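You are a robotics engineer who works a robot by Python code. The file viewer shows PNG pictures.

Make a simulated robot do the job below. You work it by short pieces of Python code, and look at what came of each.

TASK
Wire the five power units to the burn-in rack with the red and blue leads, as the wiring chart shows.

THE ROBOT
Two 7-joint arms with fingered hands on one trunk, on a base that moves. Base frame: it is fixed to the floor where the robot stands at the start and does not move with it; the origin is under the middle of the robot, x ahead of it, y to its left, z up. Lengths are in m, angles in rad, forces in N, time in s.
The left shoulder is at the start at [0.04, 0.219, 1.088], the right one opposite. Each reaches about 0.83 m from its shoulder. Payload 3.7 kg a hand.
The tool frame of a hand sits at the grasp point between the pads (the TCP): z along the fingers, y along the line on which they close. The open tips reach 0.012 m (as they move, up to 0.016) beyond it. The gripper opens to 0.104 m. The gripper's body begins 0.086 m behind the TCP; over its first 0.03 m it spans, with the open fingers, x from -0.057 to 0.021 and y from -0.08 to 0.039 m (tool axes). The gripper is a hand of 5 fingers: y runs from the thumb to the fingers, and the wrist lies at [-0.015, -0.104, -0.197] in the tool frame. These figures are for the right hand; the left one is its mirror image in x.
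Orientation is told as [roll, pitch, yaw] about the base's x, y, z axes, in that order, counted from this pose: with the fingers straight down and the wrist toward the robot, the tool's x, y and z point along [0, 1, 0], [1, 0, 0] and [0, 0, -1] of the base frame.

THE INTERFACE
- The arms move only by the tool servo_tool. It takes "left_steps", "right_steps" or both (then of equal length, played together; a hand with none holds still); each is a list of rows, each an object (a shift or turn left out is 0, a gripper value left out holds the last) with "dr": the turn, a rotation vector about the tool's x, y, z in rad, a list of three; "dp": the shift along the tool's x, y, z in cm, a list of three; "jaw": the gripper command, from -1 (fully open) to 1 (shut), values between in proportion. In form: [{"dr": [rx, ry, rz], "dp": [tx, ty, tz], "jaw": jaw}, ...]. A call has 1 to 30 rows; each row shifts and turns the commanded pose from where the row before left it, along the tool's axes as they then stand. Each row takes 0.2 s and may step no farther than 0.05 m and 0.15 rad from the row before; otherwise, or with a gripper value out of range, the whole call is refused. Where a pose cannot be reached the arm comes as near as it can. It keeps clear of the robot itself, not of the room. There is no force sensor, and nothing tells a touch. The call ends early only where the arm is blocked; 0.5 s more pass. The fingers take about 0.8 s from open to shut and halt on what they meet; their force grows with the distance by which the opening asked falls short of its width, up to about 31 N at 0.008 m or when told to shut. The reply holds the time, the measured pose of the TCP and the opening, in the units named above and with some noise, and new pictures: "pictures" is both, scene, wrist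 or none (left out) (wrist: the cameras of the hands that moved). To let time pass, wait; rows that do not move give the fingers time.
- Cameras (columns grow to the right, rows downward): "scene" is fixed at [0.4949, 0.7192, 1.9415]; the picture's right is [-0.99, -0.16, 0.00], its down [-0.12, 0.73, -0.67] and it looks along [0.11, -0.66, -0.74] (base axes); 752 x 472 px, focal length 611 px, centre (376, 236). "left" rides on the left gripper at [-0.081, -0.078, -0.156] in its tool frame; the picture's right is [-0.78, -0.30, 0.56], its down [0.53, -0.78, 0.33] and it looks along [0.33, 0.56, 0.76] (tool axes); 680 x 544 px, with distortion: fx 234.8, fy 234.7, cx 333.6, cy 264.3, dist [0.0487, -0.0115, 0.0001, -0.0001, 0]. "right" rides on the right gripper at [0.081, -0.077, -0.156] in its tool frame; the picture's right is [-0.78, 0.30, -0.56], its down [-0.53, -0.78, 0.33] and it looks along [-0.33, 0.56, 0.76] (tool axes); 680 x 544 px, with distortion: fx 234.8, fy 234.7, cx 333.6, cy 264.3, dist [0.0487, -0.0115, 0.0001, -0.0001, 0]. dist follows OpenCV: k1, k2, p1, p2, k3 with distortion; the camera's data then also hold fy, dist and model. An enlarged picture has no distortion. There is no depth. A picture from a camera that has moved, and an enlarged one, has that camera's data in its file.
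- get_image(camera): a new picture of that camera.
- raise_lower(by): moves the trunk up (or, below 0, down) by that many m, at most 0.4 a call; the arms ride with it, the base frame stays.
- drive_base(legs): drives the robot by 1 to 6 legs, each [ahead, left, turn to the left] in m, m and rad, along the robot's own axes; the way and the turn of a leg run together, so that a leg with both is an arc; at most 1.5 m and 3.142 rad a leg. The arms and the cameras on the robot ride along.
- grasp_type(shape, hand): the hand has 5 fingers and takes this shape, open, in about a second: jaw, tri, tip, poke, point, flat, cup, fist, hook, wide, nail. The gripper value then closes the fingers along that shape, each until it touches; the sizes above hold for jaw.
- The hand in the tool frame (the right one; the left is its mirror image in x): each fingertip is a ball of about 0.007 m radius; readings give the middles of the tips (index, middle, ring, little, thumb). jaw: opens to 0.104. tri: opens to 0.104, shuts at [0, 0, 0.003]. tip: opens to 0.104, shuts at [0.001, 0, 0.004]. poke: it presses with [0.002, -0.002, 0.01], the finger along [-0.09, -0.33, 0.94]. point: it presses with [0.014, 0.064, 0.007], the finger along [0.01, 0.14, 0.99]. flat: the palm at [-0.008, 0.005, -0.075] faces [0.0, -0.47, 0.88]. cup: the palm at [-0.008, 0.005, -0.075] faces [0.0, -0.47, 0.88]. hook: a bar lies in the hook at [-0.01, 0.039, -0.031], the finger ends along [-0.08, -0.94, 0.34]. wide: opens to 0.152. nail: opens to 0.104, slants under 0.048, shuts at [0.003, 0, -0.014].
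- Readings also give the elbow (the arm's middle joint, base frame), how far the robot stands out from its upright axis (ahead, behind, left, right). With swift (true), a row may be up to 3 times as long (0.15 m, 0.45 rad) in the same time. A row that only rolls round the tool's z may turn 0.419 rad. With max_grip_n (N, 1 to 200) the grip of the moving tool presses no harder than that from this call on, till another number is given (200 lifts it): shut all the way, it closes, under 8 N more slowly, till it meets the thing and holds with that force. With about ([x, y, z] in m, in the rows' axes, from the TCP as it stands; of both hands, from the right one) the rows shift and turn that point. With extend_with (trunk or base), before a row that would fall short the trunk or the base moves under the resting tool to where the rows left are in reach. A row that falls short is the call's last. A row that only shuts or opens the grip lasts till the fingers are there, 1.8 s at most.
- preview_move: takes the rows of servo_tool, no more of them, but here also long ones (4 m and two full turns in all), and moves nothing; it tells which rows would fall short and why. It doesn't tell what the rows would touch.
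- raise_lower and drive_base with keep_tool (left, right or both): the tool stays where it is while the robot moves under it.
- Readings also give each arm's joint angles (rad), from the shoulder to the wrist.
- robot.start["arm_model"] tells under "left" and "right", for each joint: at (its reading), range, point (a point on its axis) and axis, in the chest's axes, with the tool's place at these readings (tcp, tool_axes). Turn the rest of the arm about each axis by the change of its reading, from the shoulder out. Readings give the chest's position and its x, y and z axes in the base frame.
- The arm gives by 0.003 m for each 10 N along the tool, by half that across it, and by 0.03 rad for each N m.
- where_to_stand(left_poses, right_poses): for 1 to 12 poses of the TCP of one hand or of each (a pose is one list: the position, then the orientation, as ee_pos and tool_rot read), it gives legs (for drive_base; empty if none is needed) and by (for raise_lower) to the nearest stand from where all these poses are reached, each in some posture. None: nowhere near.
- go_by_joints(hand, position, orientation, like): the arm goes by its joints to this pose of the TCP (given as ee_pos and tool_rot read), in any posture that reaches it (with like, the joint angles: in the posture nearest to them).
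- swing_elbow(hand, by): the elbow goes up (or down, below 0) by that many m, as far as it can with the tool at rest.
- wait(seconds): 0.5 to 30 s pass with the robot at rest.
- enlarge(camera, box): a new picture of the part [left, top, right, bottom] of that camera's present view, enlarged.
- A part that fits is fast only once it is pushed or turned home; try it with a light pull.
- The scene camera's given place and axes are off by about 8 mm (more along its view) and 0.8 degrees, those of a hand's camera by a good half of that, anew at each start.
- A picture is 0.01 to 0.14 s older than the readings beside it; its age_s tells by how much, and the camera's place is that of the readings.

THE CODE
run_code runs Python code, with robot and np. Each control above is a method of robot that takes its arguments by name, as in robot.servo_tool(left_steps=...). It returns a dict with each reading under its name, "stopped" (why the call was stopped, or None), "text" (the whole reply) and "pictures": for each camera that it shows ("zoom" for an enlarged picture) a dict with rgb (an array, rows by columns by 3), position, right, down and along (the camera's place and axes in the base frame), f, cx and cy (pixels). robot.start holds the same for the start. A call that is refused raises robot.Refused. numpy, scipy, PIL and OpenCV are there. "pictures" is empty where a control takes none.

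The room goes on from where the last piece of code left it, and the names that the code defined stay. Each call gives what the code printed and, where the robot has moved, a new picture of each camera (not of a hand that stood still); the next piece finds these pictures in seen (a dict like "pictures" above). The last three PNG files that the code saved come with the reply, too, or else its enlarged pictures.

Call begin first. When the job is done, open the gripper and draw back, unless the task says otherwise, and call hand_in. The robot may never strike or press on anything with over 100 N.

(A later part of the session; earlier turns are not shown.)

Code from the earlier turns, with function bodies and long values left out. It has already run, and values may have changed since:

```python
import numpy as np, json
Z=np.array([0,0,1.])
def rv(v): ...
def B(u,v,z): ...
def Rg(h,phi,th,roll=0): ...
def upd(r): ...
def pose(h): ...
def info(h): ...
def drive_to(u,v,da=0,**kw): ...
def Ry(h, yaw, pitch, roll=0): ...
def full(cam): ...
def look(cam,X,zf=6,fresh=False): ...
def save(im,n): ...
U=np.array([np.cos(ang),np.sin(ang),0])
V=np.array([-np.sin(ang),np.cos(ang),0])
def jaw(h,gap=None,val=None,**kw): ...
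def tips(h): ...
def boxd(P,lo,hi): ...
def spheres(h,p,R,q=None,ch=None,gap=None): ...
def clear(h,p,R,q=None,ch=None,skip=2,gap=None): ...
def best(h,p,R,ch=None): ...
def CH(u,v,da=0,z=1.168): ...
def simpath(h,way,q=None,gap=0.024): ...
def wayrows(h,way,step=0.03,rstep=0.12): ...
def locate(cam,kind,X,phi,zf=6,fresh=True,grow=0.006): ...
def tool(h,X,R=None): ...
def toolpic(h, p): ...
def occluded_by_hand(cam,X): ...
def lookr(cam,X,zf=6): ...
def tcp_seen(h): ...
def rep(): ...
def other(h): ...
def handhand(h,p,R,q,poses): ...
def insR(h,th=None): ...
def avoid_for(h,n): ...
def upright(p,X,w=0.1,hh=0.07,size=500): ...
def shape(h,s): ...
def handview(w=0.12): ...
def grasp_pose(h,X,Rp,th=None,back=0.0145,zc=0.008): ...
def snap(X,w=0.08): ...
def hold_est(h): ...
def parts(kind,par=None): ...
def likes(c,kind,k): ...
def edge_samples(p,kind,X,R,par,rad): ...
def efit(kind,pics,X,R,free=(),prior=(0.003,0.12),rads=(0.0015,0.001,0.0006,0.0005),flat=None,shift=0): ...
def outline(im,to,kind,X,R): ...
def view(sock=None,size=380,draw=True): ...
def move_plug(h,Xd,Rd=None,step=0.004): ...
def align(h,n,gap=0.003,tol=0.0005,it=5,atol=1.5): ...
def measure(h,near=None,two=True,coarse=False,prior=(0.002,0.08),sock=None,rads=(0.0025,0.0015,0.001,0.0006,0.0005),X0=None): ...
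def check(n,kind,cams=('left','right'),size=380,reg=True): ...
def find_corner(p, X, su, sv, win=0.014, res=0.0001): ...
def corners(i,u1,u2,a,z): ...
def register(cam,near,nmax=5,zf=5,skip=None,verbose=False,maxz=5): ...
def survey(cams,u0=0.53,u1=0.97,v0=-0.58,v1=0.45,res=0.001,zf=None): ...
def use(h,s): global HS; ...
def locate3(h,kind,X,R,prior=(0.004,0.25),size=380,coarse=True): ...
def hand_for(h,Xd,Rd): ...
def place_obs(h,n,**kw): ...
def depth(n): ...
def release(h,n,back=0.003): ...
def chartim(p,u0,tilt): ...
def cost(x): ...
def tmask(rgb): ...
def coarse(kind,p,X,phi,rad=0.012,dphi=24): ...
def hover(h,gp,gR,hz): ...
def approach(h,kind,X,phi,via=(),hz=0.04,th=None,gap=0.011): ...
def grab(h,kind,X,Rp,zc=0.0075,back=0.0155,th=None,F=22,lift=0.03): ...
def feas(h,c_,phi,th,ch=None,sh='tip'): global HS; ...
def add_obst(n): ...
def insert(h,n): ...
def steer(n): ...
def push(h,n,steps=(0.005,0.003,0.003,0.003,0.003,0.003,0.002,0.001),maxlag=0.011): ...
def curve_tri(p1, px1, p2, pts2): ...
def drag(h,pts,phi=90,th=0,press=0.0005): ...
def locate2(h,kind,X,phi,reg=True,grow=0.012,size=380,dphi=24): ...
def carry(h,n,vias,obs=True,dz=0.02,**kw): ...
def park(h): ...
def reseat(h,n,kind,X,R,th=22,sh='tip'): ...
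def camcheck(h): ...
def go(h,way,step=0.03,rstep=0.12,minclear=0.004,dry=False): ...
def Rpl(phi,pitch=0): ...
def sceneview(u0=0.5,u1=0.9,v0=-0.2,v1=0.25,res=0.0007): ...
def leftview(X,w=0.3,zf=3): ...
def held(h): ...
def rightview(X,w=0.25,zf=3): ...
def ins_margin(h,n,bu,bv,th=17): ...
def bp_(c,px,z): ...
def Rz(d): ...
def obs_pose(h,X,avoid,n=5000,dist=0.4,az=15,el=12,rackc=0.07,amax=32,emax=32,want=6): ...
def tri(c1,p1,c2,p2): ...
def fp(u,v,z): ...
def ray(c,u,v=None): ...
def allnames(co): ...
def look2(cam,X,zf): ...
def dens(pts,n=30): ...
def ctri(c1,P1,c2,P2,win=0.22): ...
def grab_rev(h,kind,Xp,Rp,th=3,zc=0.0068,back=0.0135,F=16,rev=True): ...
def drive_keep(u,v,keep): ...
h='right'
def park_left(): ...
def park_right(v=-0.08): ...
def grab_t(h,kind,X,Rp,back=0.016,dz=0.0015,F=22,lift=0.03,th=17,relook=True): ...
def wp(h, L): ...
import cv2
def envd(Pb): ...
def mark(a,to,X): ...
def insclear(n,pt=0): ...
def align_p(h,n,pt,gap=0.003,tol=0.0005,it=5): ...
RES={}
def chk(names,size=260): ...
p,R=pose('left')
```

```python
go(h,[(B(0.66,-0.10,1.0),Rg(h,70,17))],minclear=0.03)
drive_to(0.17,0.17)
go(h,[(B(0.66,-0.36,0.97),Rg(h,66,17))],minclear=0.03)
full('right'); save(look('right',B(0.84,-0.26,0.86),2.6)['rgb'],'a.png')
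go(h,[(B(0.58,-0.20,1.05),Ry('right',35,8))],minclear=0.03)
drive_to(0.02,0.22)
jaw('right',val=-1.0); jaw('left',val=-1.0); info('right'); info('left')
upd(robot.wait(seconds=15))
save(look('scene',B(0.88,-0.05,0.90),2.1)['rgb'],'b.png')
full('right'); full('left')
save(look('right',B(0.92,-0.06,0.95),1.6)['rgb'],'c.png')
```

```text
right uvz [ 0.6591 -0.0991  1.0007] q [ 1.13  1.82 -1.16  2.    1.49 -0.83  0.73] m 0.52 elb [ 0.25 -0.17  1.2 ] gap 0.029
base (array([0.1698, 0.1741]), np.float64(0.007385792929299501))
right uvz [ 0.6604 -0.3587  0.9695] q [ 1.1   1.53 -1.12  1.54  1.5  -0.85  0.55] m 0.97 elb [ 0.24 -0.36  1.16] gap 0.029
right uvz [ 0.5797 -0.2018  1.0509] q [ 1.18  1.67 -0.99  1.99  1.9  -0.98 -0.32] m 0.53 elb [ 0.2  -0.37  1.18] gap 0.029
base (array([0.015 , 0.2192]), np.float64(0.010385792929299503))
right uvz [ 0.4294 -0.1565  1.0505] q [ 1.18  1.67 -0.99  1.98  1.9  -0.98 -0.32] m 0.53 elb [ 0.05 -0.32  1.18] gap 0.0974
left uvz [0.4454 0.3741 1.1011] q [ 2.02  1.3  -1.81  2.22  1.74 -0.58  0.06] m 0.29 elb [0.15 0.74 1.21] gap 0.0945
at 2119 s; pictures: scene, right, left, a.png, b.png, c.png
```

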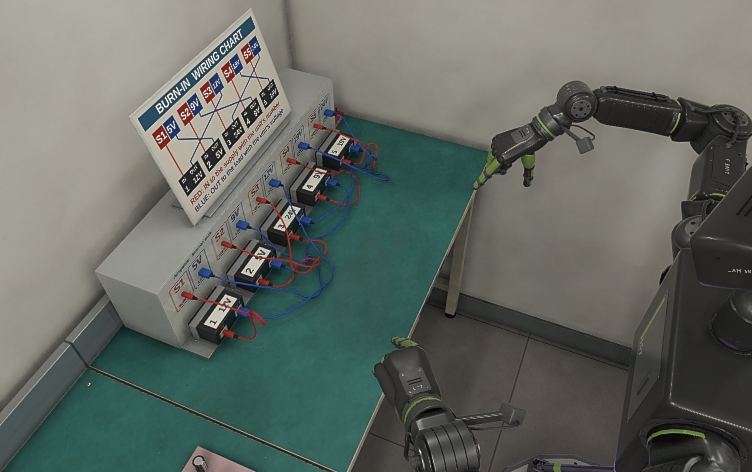

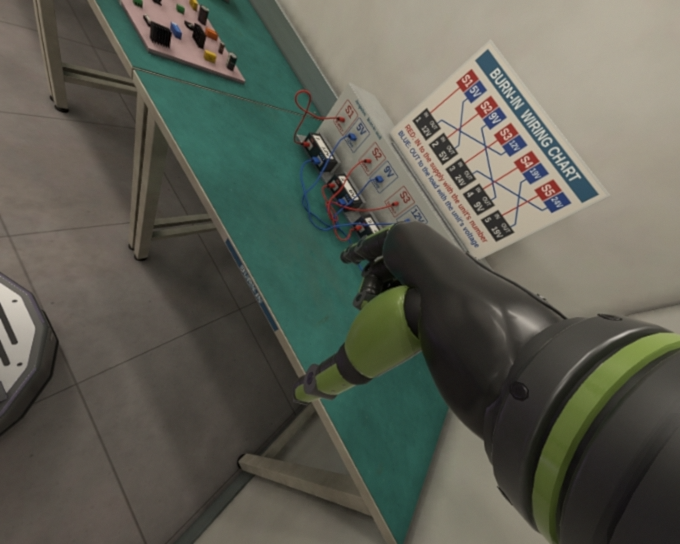

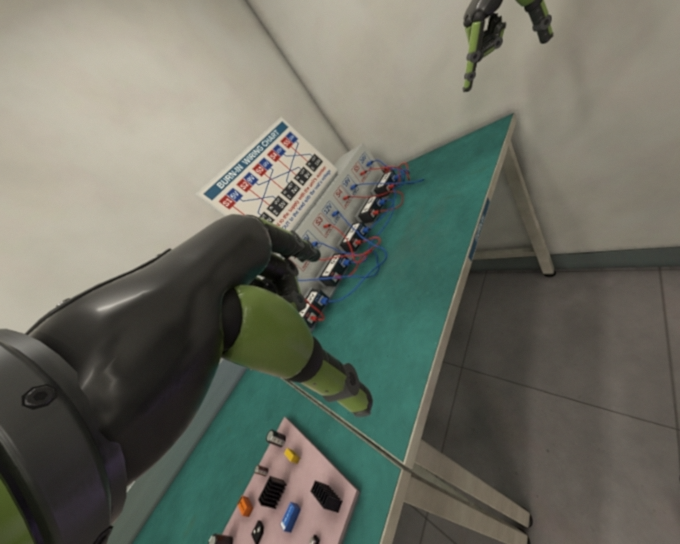

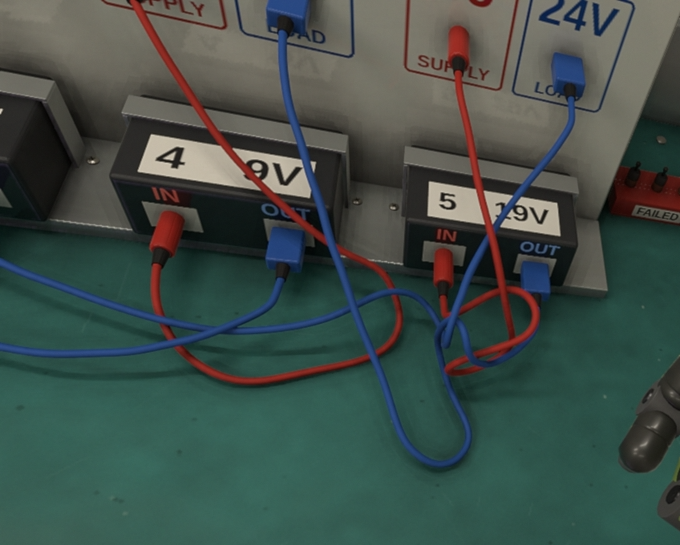

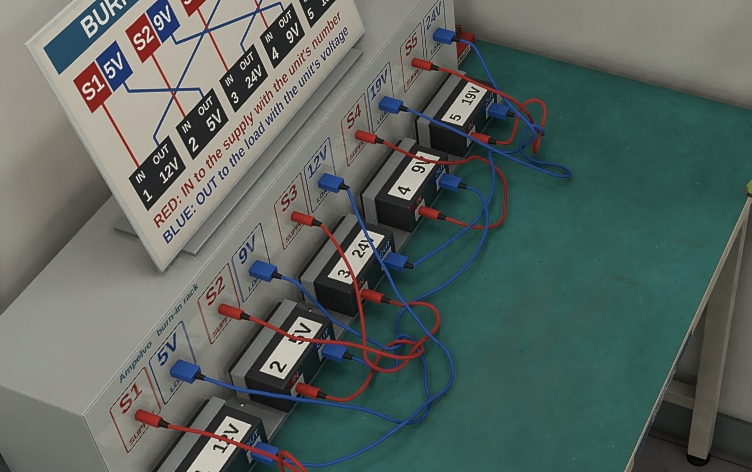

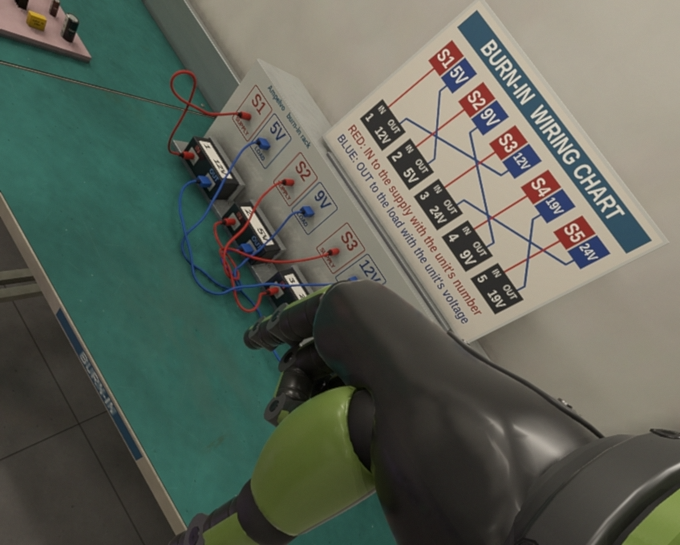

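```python
s0=robot.start['pictures']['scene']['rgb']; s1=robot.get_image(camera='scene')['pictures']['scene']['rgb']
d=np.abs(cv2.GaussianBlur(s0,(3,3),0).astype(int)-cv2.GaussianBlur(s1,(3,3),0).astype(int)).max(2)
save(np.vstack([np.hstack([s0,s1]),np.hstack([np.dstack([np.clip(d*4,0,255)]*3).astype(np.uint8),np.zeros_like(s0)])]),'a.png')
print({k:v[0][0] for k,v in RES.items()})
```

```text
{'S4': np.float64(-0.1), 'L4': np.float64(0.1), 'S5': np.float64(0.1), 'L5': np.float64(0.1), 'I4': np.float64(-0.0), 'O4': np.float64(-0.2), 'I5': np.float64(0.0), 'O5': np.float64(0.0), 'S3': np.float64(0.2), 'L3': np.float64(-0.1), 'I3': np.float64(0.1), 'O3': np.float64(-0.1), 'S1': np.float64(0.3), 'L1': np.float64(0.2), 'S2': np.float64(0.3), 'L2': np.float64(-0.0), 'I1': np.float64(0.1), 'O1': np.float64(0.0), 'I2': np.float64(0.1), 'O2': np.float64(0.0)}
at 2121 s; pictures: a.png
```

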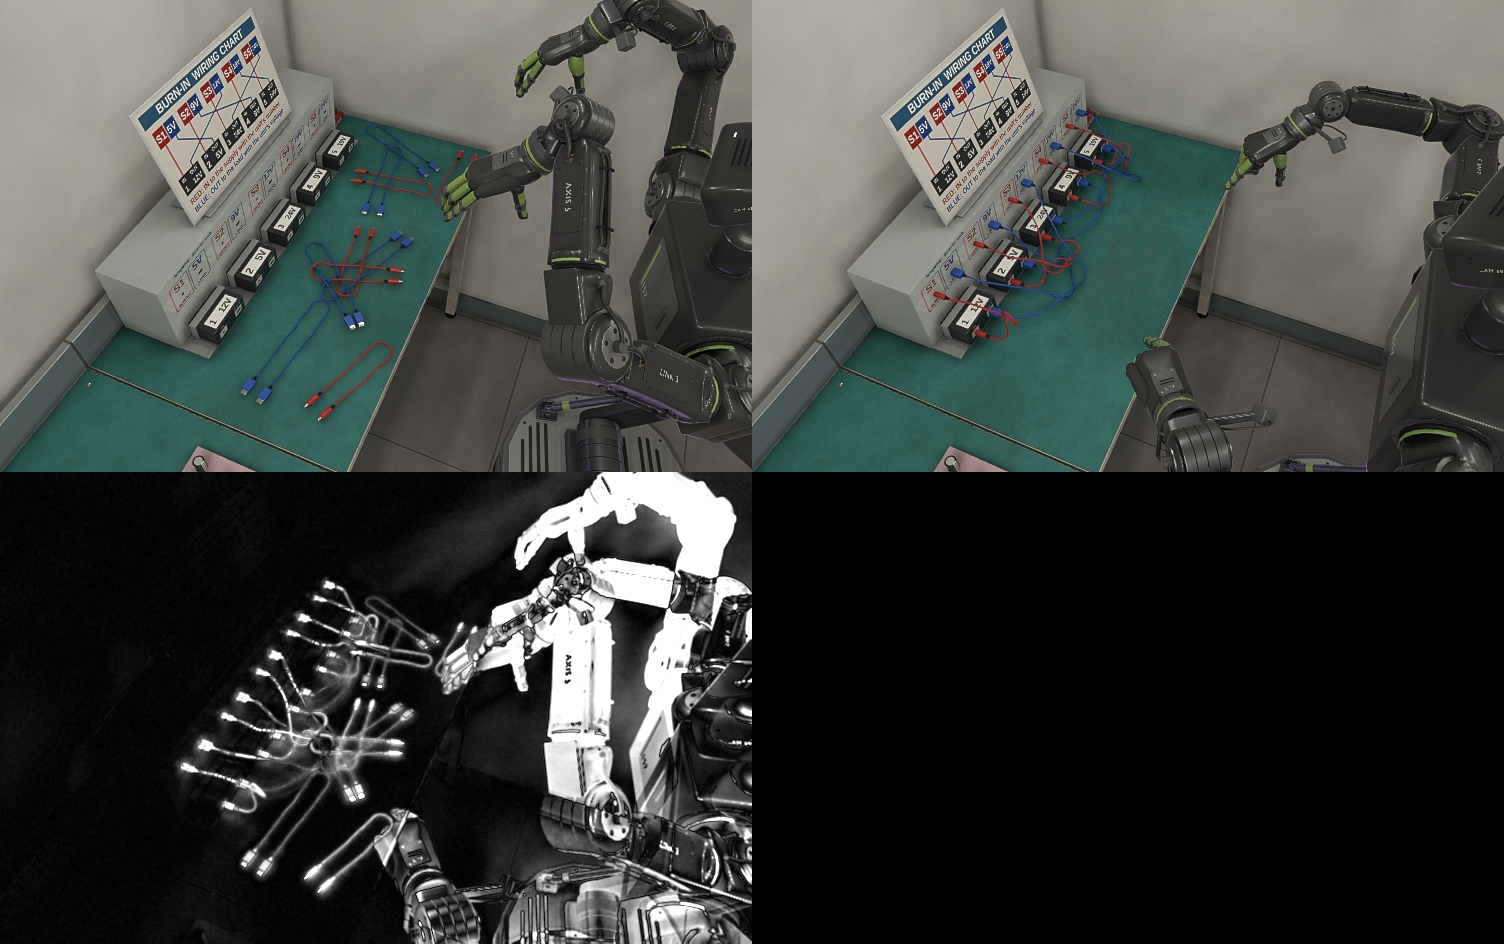

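Request:
hand_in()

```text
Handed in.
```

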